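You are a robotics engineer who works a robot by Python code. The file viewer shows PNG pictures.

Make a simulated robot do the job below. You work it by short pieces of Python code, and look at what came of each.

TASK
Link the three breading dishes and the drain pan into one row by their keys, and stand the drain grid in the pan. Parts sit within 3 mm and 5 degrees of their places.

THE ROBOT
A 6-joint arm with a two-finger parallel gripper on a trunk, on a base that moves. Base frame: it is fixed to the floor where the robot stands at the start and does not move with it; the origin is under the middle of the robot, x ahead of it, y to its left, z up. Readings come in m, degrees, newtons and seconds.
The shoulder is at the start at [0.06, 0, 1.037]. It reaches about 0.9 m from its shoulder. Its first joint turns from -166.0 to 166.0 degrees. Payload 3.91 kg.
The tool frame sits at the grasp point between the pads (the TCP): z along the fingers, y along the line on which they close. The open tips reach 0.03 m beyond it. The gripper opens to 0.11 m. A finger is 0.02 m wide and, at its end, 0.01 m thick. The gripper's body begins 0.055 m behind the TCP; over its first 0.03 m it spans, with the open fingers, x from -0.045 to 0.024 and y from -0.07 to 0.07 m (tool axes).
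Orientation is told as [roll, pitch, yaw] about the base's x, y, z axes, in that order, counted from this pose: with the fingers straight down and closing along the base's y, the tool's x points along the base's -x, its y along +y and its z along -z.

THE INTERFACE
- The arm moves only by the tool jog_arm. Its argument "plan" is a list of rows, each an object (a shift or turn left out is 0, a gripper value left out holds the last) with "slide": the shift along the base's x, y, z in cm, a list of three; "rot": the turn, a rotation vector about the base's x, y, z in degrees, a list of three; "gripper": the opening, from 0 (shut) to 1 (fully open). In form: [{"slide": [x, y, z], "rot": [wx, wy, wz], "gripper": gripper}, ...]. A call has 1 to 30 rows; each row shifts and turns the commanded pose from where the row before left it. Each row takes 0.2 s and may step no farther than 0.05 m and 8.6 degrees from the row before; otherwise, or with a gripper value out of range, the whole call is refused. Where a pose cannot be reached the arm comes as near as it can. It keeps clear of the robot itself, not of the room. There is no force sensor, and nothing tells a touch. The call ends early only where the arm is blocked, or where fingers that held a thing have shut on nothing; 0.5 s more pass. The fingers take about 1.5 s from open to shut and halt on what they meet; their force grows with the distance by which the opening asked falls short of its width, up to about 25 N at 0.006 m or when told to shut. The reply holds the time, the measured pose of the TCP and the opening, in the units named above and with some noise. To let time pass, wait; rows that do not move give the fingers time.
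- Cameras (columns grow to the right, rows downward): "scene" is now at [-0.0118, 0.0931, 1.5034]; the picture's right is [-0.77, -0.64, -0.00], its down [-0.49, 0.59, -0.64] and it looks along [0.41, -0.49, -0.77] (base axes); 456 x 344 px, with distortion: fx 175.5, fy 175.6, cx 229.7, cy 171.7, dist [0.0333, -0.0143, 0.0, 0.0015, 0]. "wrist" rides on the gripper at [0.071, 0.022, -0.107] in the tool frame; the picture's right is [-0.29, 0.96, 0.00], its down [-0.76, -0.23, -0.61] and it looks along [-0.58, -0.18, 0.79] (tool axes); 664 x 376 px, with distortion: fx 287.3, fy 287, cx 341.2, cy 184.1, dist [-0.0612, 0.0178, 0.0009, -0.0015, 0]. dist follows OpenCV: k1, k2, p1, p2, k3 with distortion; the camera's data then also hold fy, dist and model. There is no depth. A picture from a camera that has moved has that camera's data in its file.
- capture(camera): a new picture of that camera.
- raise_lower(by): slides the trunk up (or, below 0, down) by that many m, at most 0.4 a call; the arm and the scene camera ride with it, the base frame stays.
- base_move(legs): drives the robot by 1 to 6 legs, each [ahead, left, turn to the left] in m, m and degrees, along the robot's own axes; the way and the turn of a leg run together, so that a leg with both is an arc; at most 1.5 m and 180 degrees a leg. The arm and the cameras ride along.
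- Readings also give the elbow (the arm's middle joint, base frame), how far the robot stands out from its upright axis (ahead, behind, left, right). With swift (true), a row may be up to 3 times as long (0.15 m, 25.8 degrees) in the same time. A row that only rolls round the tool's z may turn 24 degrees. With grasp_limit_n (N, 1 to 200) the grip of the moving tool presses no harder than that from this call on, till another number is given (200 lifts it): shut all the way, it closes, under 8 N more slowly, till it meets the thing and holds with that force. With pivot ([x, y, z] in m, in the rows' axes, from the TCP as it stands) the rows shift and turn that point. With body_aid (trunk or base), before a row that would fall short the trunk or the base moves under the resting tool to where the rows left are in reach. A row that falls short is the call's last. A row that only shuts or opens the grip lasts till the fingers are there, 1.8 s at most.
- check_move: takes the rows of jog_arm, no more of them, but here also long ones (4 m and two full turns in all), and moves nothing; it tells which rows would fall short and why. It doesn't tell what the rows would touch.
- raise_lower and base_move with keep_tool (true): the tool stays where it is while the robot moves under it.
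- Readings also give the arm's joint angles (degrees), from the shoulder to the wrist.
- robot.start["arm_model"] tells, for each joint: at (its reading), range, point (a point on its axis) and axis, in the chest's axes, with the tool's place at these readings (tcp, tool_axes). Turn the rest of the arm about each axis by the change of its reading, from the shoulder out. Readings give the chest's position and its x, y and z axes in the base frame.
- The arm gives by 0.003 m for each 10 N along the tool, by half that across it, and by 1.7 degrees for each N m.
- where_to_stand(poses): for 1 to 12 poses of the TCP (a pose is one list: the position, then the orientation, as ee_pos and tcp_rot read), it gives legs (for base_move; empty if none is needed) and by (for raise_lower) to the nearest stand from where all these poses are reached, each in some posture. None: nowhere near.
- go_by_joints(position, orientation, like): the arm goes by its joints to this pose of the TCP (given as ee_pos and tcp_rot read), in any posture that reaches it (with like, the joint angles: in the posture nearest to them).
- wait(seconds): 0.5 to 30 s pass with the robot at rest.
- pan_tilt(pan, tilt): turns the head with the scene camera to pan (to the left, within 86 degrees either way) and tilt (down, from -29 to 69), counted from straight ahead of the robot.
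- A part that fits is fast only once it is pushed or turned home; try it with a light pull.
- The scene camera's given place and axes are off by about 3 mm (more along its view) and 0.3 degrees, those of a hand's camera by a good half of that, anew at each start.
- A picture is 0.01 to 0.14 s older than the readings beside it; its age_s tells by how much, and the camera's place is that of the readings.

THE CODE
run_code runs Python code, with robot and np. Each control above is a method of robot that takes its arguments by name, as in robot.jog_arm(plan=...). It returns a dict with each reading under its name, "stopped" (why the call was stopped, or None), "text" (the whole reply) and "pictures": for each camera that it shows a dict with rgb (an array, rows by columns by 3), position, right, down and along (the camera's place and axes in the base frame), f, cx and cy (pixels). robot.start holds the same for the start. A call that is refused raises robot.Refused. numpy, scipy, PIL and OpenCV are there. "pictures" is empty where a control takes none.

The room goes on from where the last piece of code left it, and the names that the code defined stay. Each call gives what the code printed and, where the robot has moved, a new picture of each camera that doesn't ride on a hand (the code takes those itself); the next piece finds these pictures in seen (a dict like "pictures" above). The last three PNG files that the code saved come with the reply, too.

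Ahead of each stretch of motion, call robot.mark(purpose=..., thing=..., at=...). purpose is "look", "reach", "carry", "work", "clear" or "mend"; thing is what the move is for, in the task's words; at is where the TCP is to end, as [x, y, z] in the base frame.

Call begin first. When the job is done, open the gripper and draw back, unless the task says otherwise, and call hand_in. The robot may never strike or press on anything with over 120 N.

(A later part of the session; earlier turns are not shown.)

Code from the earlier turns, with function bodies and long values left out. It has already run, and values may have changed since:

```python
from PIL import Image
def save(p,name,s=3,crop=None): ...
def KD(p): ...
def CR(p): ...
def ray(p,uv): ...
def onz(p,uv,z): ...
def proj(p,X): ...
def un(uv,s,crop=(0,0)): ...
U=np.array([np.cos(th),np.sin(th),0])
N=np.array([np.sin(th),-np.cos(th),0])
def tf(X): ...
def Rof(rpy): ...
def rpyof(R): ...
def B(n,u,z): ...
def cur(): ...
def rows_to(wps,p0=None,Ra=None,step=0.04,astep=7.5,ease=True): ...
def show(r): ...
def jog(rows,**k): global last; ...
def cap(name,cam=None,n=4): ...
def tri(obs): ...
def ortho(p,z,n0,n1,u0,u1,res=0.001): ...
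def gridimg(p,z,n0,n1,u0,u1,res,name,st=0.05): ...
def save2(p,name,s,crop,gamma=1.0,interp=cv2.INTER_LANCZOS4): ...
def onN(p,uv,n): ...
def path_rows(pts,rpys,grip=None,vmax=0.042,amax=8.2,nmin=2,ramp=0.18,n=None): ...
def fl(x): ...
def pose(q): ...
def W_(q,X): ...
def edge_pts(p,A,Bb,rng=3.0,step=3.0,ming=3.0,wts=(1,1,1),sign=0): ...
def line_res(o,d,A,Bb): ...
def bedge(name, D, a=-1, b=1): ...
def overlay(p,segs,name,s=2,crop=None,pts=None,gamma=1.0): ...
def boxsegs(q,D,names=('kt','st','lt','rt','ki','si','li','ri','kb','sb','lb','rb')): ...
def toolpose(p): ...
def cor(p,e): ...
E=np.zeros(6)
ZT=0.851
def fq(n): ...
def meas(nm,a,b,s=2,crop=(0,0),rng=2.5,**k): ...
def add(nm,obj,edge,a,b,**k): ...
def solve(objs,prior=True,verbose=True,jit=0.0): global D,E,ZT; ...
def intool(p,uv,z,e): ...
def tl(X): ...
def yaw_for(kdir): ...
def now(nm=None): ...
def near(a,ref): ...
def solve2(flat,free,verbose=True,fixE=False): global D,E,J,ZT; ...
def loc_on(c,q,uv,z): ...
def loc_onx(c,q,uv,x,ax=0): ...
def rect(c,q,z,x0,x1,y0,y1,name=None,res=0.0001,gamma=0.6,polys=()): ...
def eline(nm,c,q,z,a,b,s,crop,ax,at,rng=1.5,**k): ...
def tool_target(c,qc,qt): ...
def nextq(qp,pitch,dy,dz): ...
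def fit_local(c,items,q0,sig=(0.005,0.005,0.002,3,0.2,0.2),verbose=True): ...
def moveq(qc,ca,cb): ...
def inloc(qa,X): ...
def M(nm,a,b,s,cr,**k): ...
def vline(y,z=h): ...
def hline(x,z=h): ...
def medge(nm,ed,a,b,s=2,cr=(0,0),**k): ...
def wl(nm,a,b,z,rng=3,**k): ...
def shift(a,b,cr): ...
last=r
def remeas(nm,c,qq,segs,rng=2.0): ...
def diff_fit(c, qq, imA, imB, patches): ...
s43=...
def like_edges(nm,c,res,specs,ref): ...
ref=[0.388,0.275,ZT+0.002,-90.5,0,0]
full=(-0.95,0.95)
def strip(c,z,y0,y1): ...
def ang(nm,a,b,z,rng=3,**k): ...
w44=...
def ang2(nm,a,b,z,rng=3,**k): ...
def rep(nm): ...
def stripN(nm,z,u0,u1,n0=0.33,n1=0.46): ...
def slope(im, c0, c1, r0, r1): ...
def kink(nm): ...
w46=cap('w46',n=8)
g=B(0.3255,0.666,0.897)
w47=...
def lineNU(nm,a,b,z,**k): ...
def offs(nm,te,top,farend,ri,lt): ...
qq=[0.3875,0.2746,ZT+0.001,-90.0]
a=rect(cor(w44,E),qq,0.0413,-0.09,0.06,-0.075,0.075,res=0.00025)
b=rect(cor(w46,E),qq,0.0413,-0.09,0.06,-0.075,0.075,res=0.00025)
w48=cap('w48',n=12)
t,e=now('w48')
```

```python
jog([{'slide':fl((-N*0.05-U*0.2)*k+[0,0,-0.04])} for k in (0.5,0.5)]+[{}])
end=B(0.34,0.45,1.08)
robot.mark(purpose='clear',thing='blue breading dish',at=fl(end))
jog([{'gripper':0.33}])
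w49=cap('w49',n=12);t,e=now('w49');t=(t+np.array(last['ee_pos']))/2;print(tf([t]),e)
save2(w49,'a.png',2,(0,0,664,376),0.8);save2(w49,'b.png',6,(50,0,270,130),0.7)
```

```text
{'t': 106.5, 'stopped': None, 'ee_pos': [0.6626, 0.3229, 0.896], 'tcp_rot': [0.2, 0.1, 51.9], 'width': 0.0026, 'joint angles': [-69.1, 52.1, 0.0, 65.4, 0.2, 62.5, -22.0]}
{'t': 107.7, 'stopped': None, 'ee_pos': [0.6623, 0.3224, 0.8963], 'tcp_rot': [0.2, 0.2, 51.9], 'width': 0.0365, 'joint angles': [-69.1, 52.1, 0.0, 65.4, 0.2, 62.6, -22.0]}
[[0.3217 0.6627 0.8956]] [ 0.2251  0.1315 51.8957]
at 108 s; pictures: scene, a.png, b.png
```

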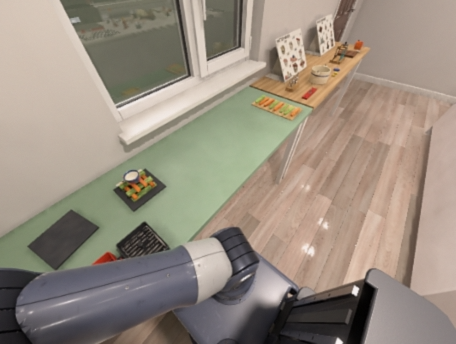

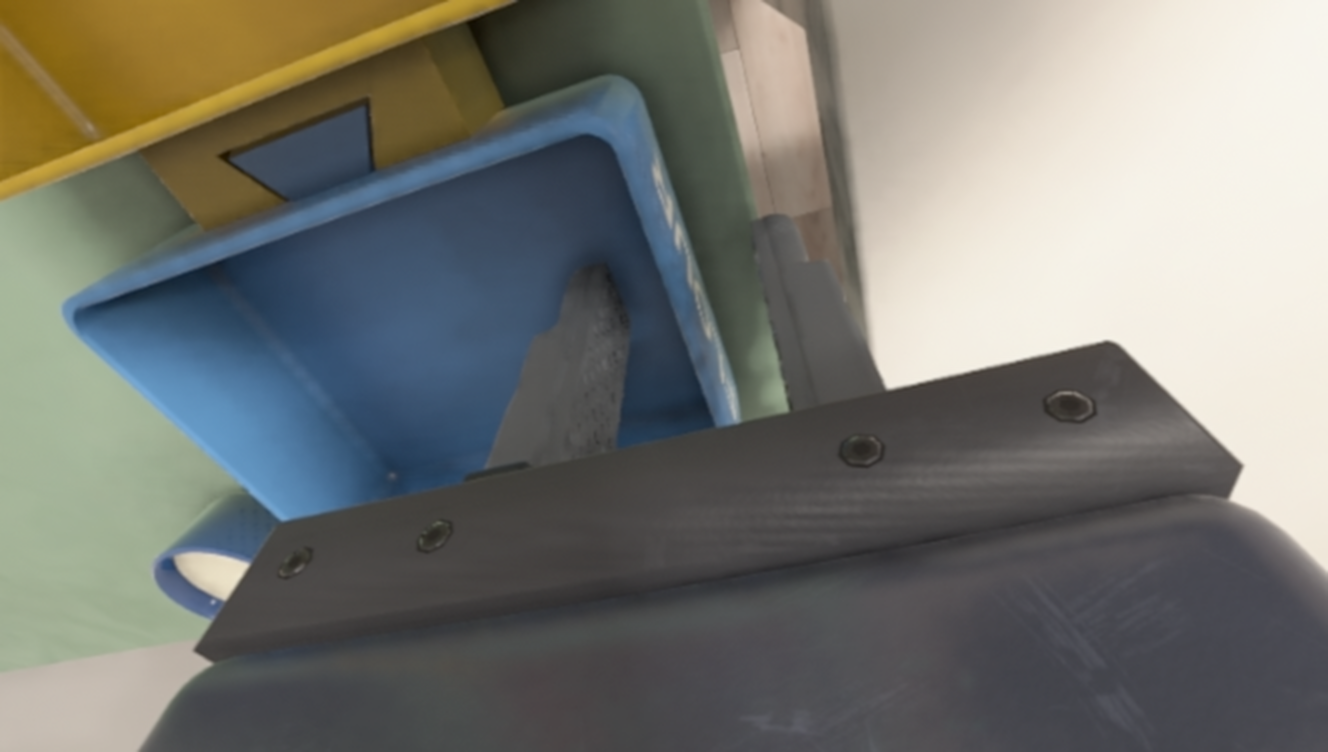

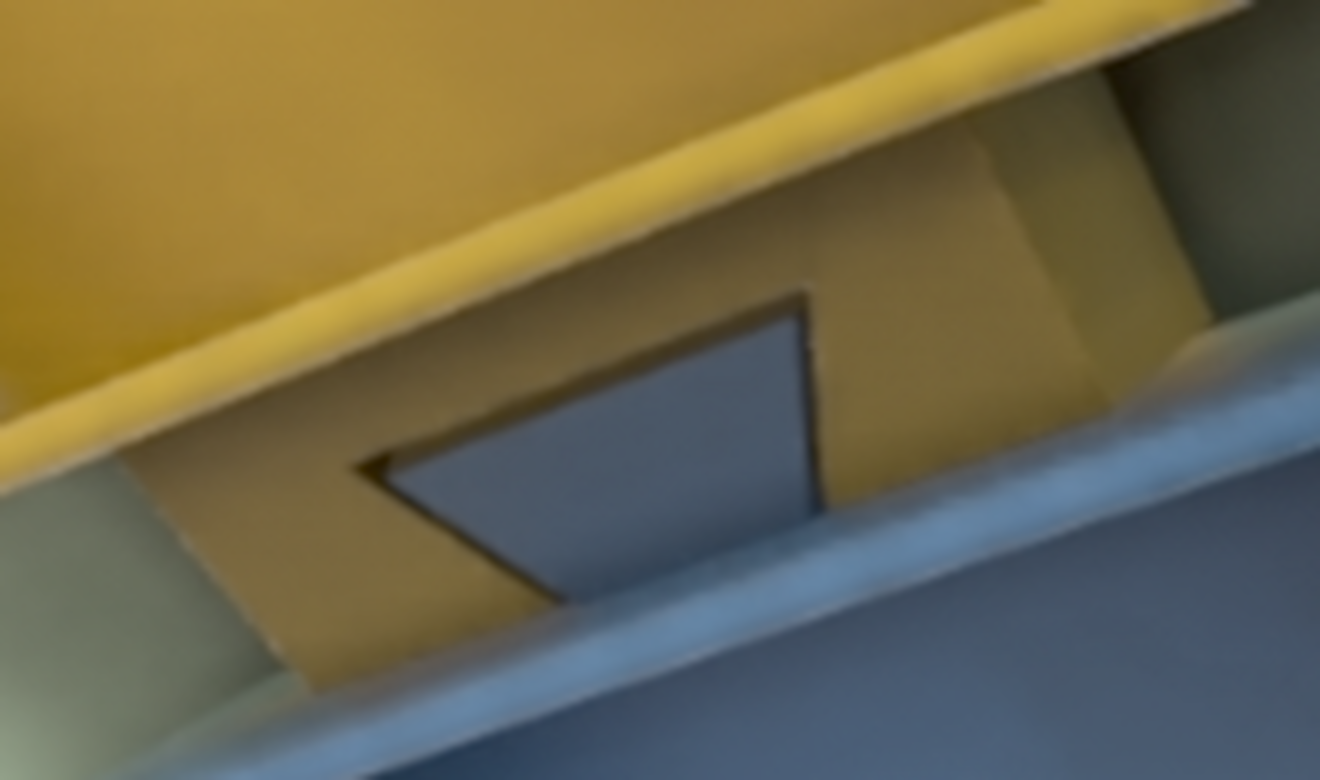

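```python
offs('w49',([711,6],[757,210]),([426,44],[468,130]),([142,156],[198,226]),([619,164],[645,237]),([76,338],[234,480]))
end=B(0.34,0.43,1.08)
rows=path_rows([t,t+[0,0,0.055],end],[e,[0,0,e[2]-1.5],[0,0,-22]],vmax=0.034,amax=7.8,ramp=0.18)
for r_ in rows[5:]: r_['gripper']=0.6
print(tf(t+np.cumsum([r['slide'] for r in rows],0)/100)[:6])
ck=robot.check_move(plan=rows)['text'];print(ck)
if ck.startswith('every'):
    jog(rows)
    w50=cap('w50',n=14);s50=cap('s50',n=8);c50=cor(w50,E)
    save2(w50,'b.png',2,(0,0,664,376),0.85);save(s50,'c.png',3)
    Image.fromarray(np.vstack([strip(c50,0.0413,0.055,0.085),strip(c50,0.0413,-0.09,-0.055)])).save('a.png')
```

```text
w49 edge 0.3006 -0.26 n48 ['block near 55.0 (U 0.601 n21)', 'block far 127.2 (U 0.601 n18)', 'near rim 23.6 (U 0.629 n19)', 'far rim 160.3 (U 0.646 n53)']
[[0.3217 0.6627 0.9056]
 [0.3217 0.6627 0.9207]
 [0.3217 0.6627 0.9392]
 [0.3217 0.6625 0.9557]
 [0.3219 0.6603 0.9698]
 [0.3223 0.6555 0.9836]]
every row is in reach
{'t': 111.9, 'stopped': None, 'ee_pos': [0.5324, 0.1284, 1.0789], 'tcp_rot': [0.1, -0.1, -22.3], 'width': 0.0659, 'joint angles': [-52.4, 11.0, 0.0, 93.7, 0.1, 75.0, 35.7]}
at 112 s; pictures: scene, b.png, c.png, a.png
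```

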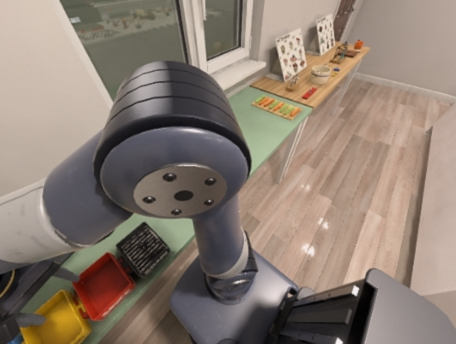

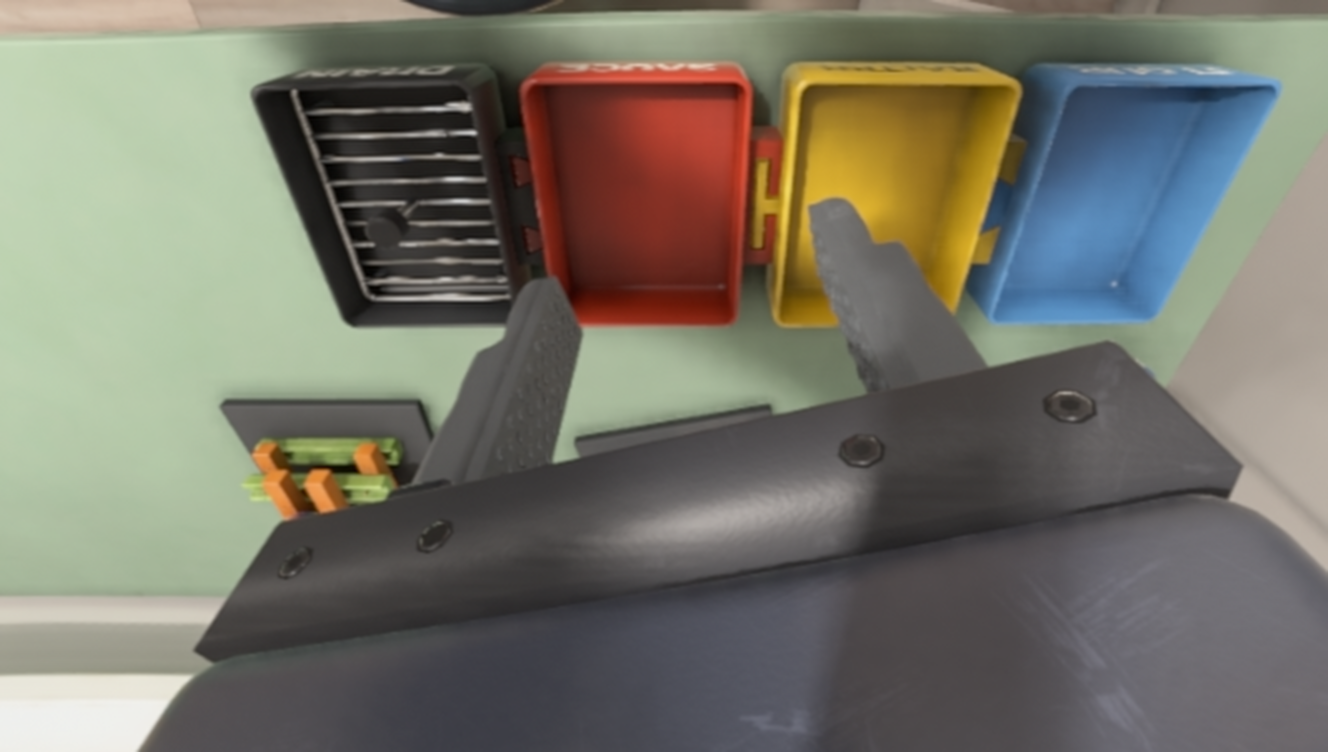

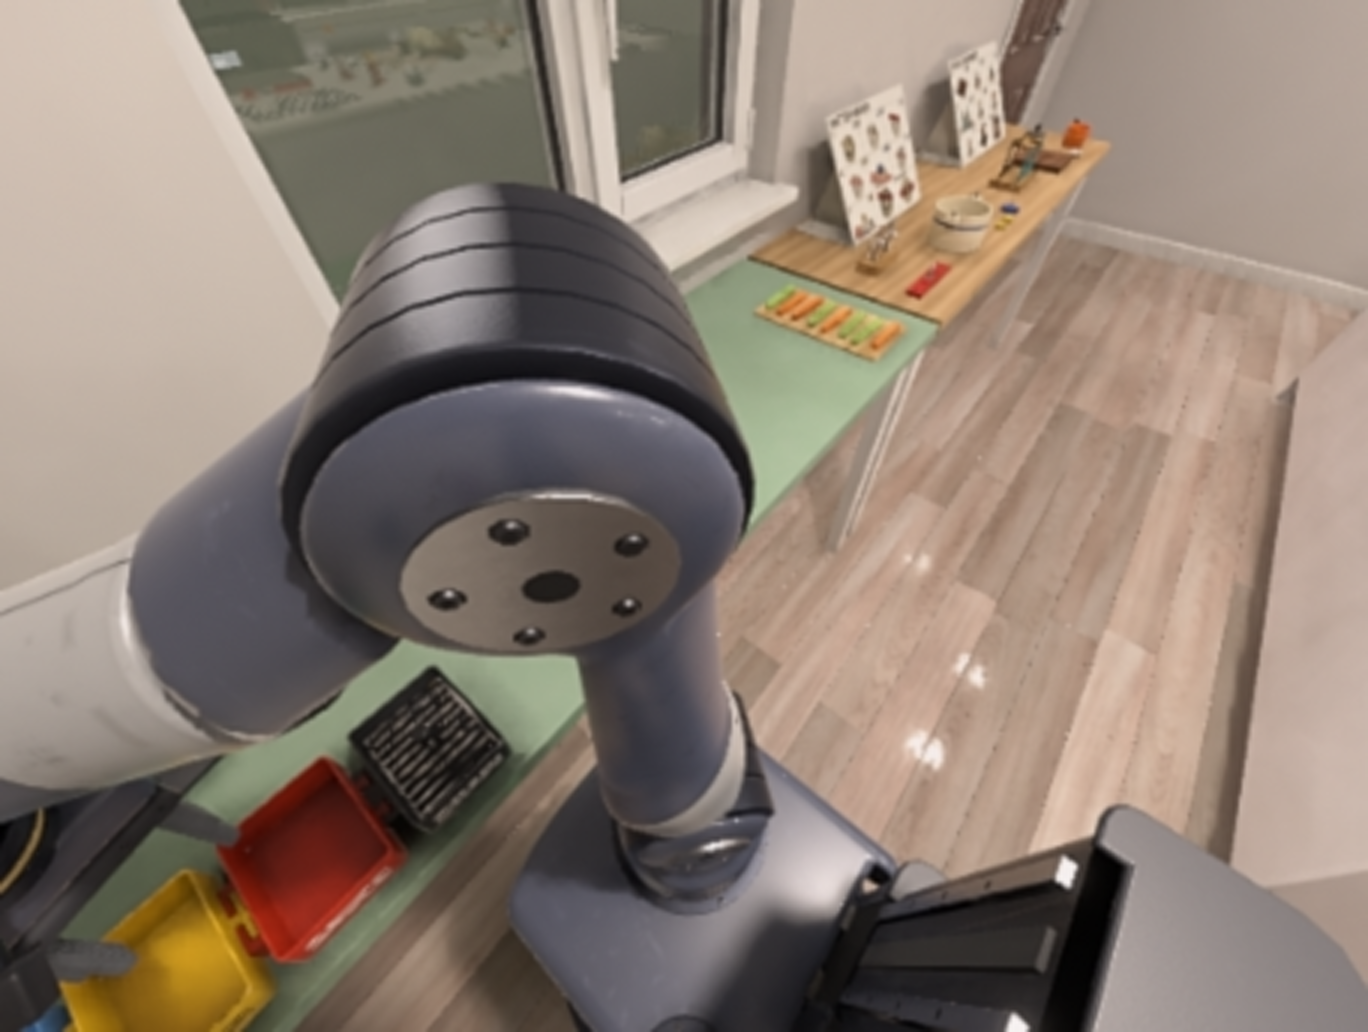

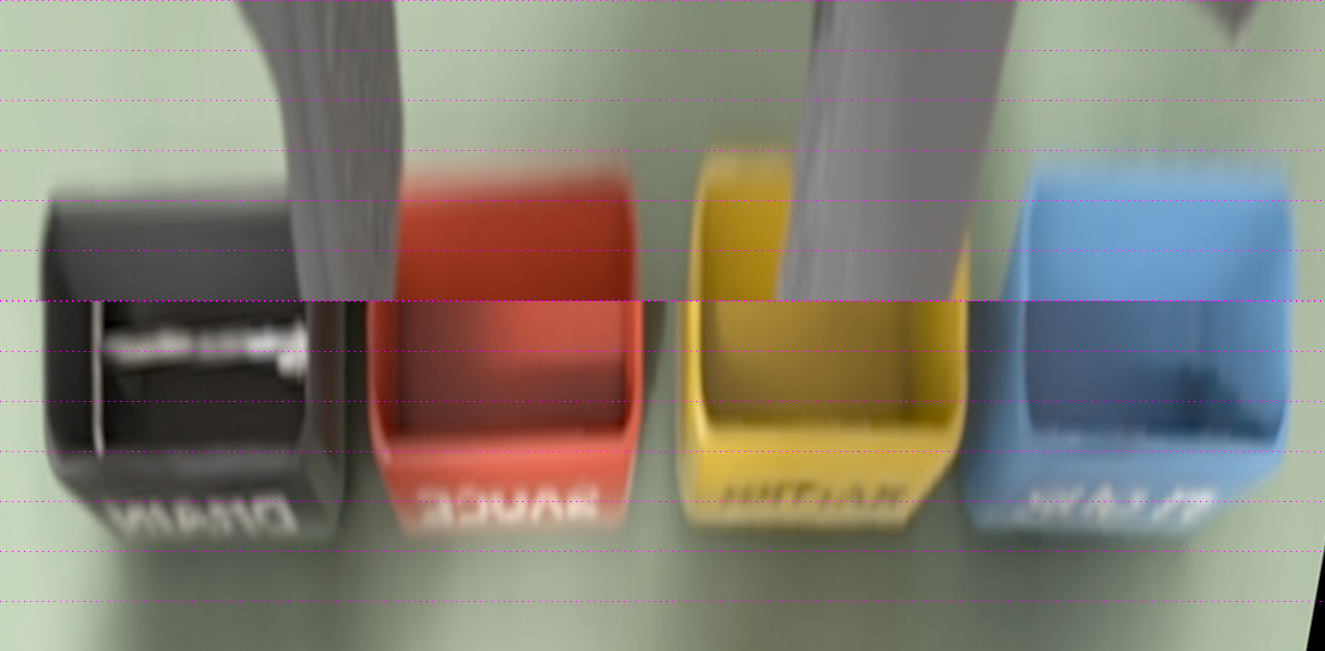

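```python
res2={n:nextq(ref,0.1305*i,dy,-0.001) for n,i,dy in (('pan',0,-0.003),('red',1,-0.0015),('yel',2,-0.0003),('blue',3,-0.0015))}
specs=[('lt',0.0413,{'pan':(-0.75,0.95),'red':(-0.95,0.75),'yel':(0.35,0.95),'blue':full}),('rb',0,{'pan':full,'red':full,'yel':full,'blue':full}),('ri',0.0413,{'pan':(-0.95,0.6),'red':full,'yel':full,'blue':full}),
       ('kt',0.0413,{'pan':full}),('st',0.0413,{'red':full,'yel':(-0.95,0.7),'blue':full})]
like_edges('w50',c50,res2,specs,ref)
for a,b in (([10,39],[390,20]),([570,13],[880,10]),([1000,11],[1320,17])):
    print(ang2('w50',a,b,0.85,rng=2.5,wts=(1,-1,0),sign=-1))
print('pan in head picture',shift(s43,s50,(120,228,172,280)))
save2(w50,'a.png',6,(120,20,340,175),0.6);save2(w50,'b.png',6,(350,20,570,175),0.8)
```

```text
lt pan x14.2 y65.4 a0.87 n17 s0.36 | red x-135.3 y66.7 a-1.27 n31 s0.09 | yel x-231.3 y69.8 a0.44 n11 s0.12 | blue x-390.8 y68.4 a0.32 n32 s0.16
rb pan x-6.8 y-71.8 a0.48 n29 s0.30 | red x-129.0 y-70.5 a-1.06 n30 s0.18 | yel x-259.6 y-70.5 a0.04 n40 s0.09 | blue x-387.2 y-71.2 a0.54 n34 s0.09
ri pan x-9.4 y-69.8 a-0.25 n36 s0.12 | red x-130.9 y-68.9 a-0.43 n45 s0.11 | yel x-259.3 y-67.7 a0.09 n44 s0.07 | blue x-388.7 y-68.5 a0.73 n42 s0.08
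kt pan x53.5 y-5.3 a-0.64 n54 s0.08
st red x-186.2 y1.0 a-0.26 n42 s0.14 | yel x-316.7 y-13.9 a0.19 n36 s0.13 | blue x-446.8 y-23.2 a0.76 n36 s0.07
[ 0.2946  0.2004 -0.3345 81.      0.2491]
[ 0.2958  0.4482 -0.5676 42.      0.2699]
[ 0.2983  0.6843 -0.2895 26.      0.3998]
pan in head picture (array([-0.0836,  0.2554], dtype=float32), 0.9502961272269914)
at 112 s; pictures: a.png, b.png
```

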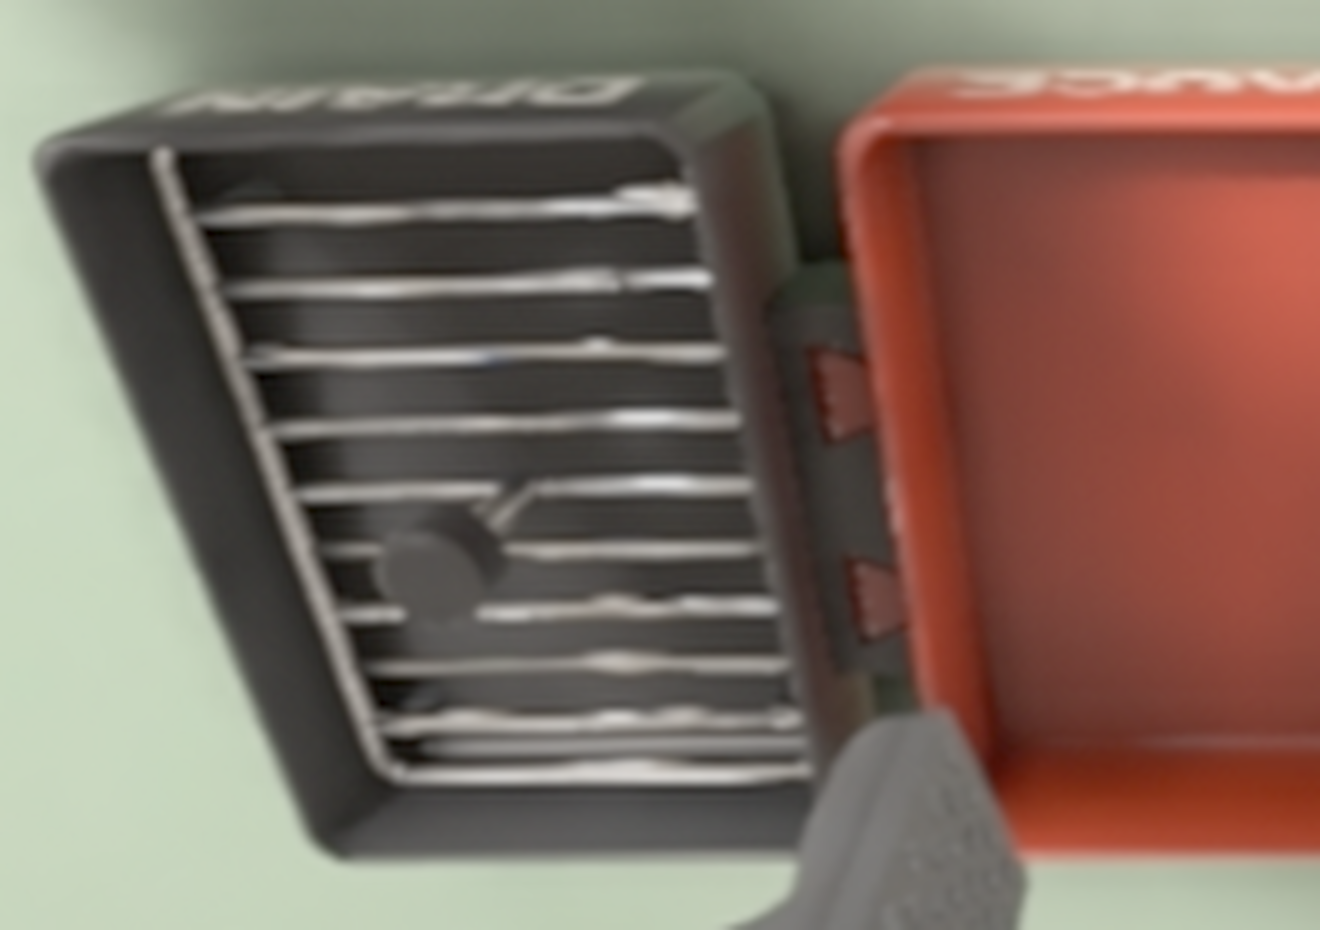

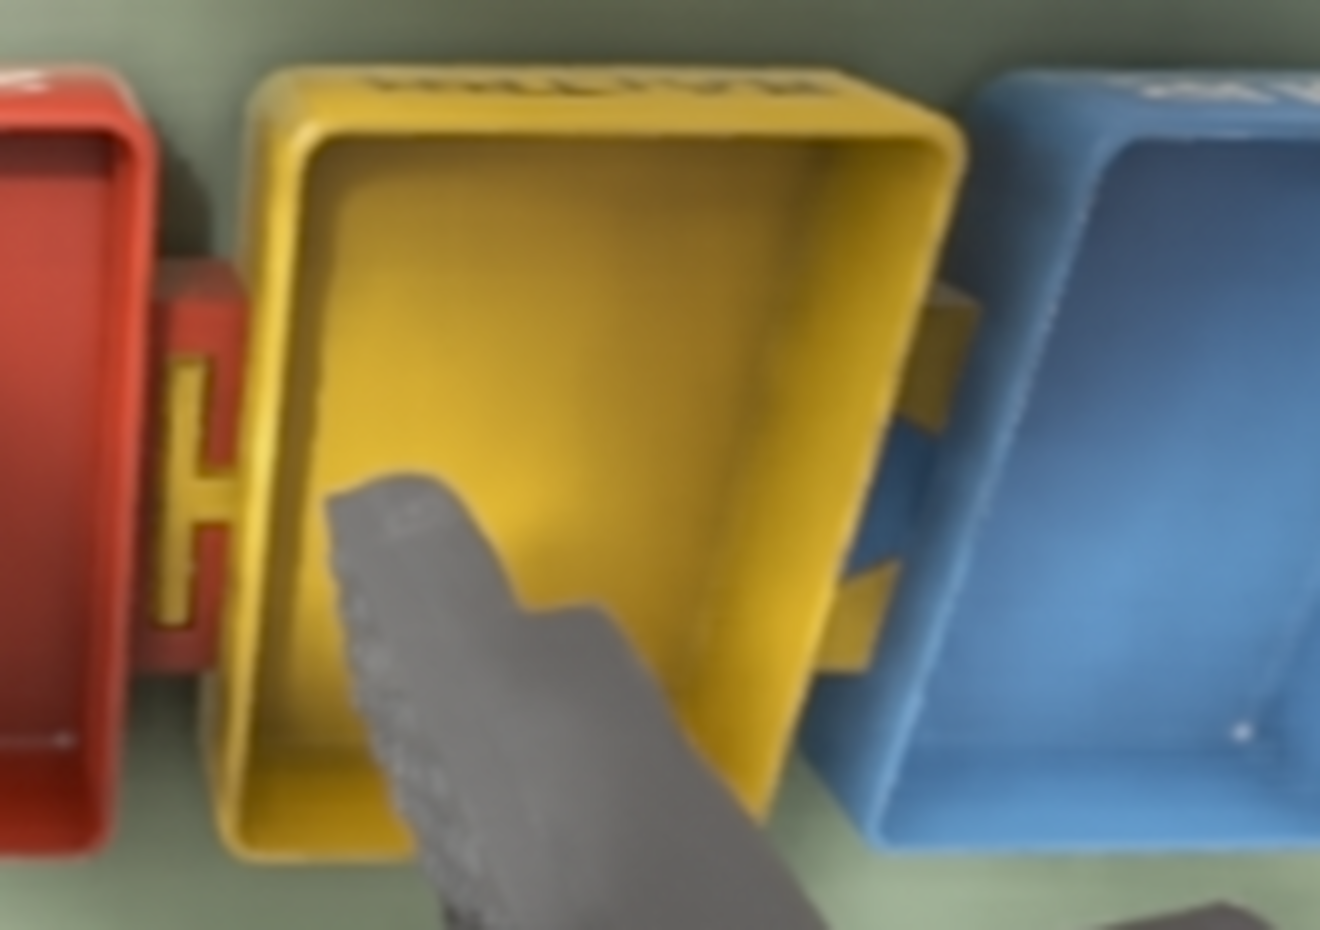

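Request:
hand_in()

```text
Handed in.
```

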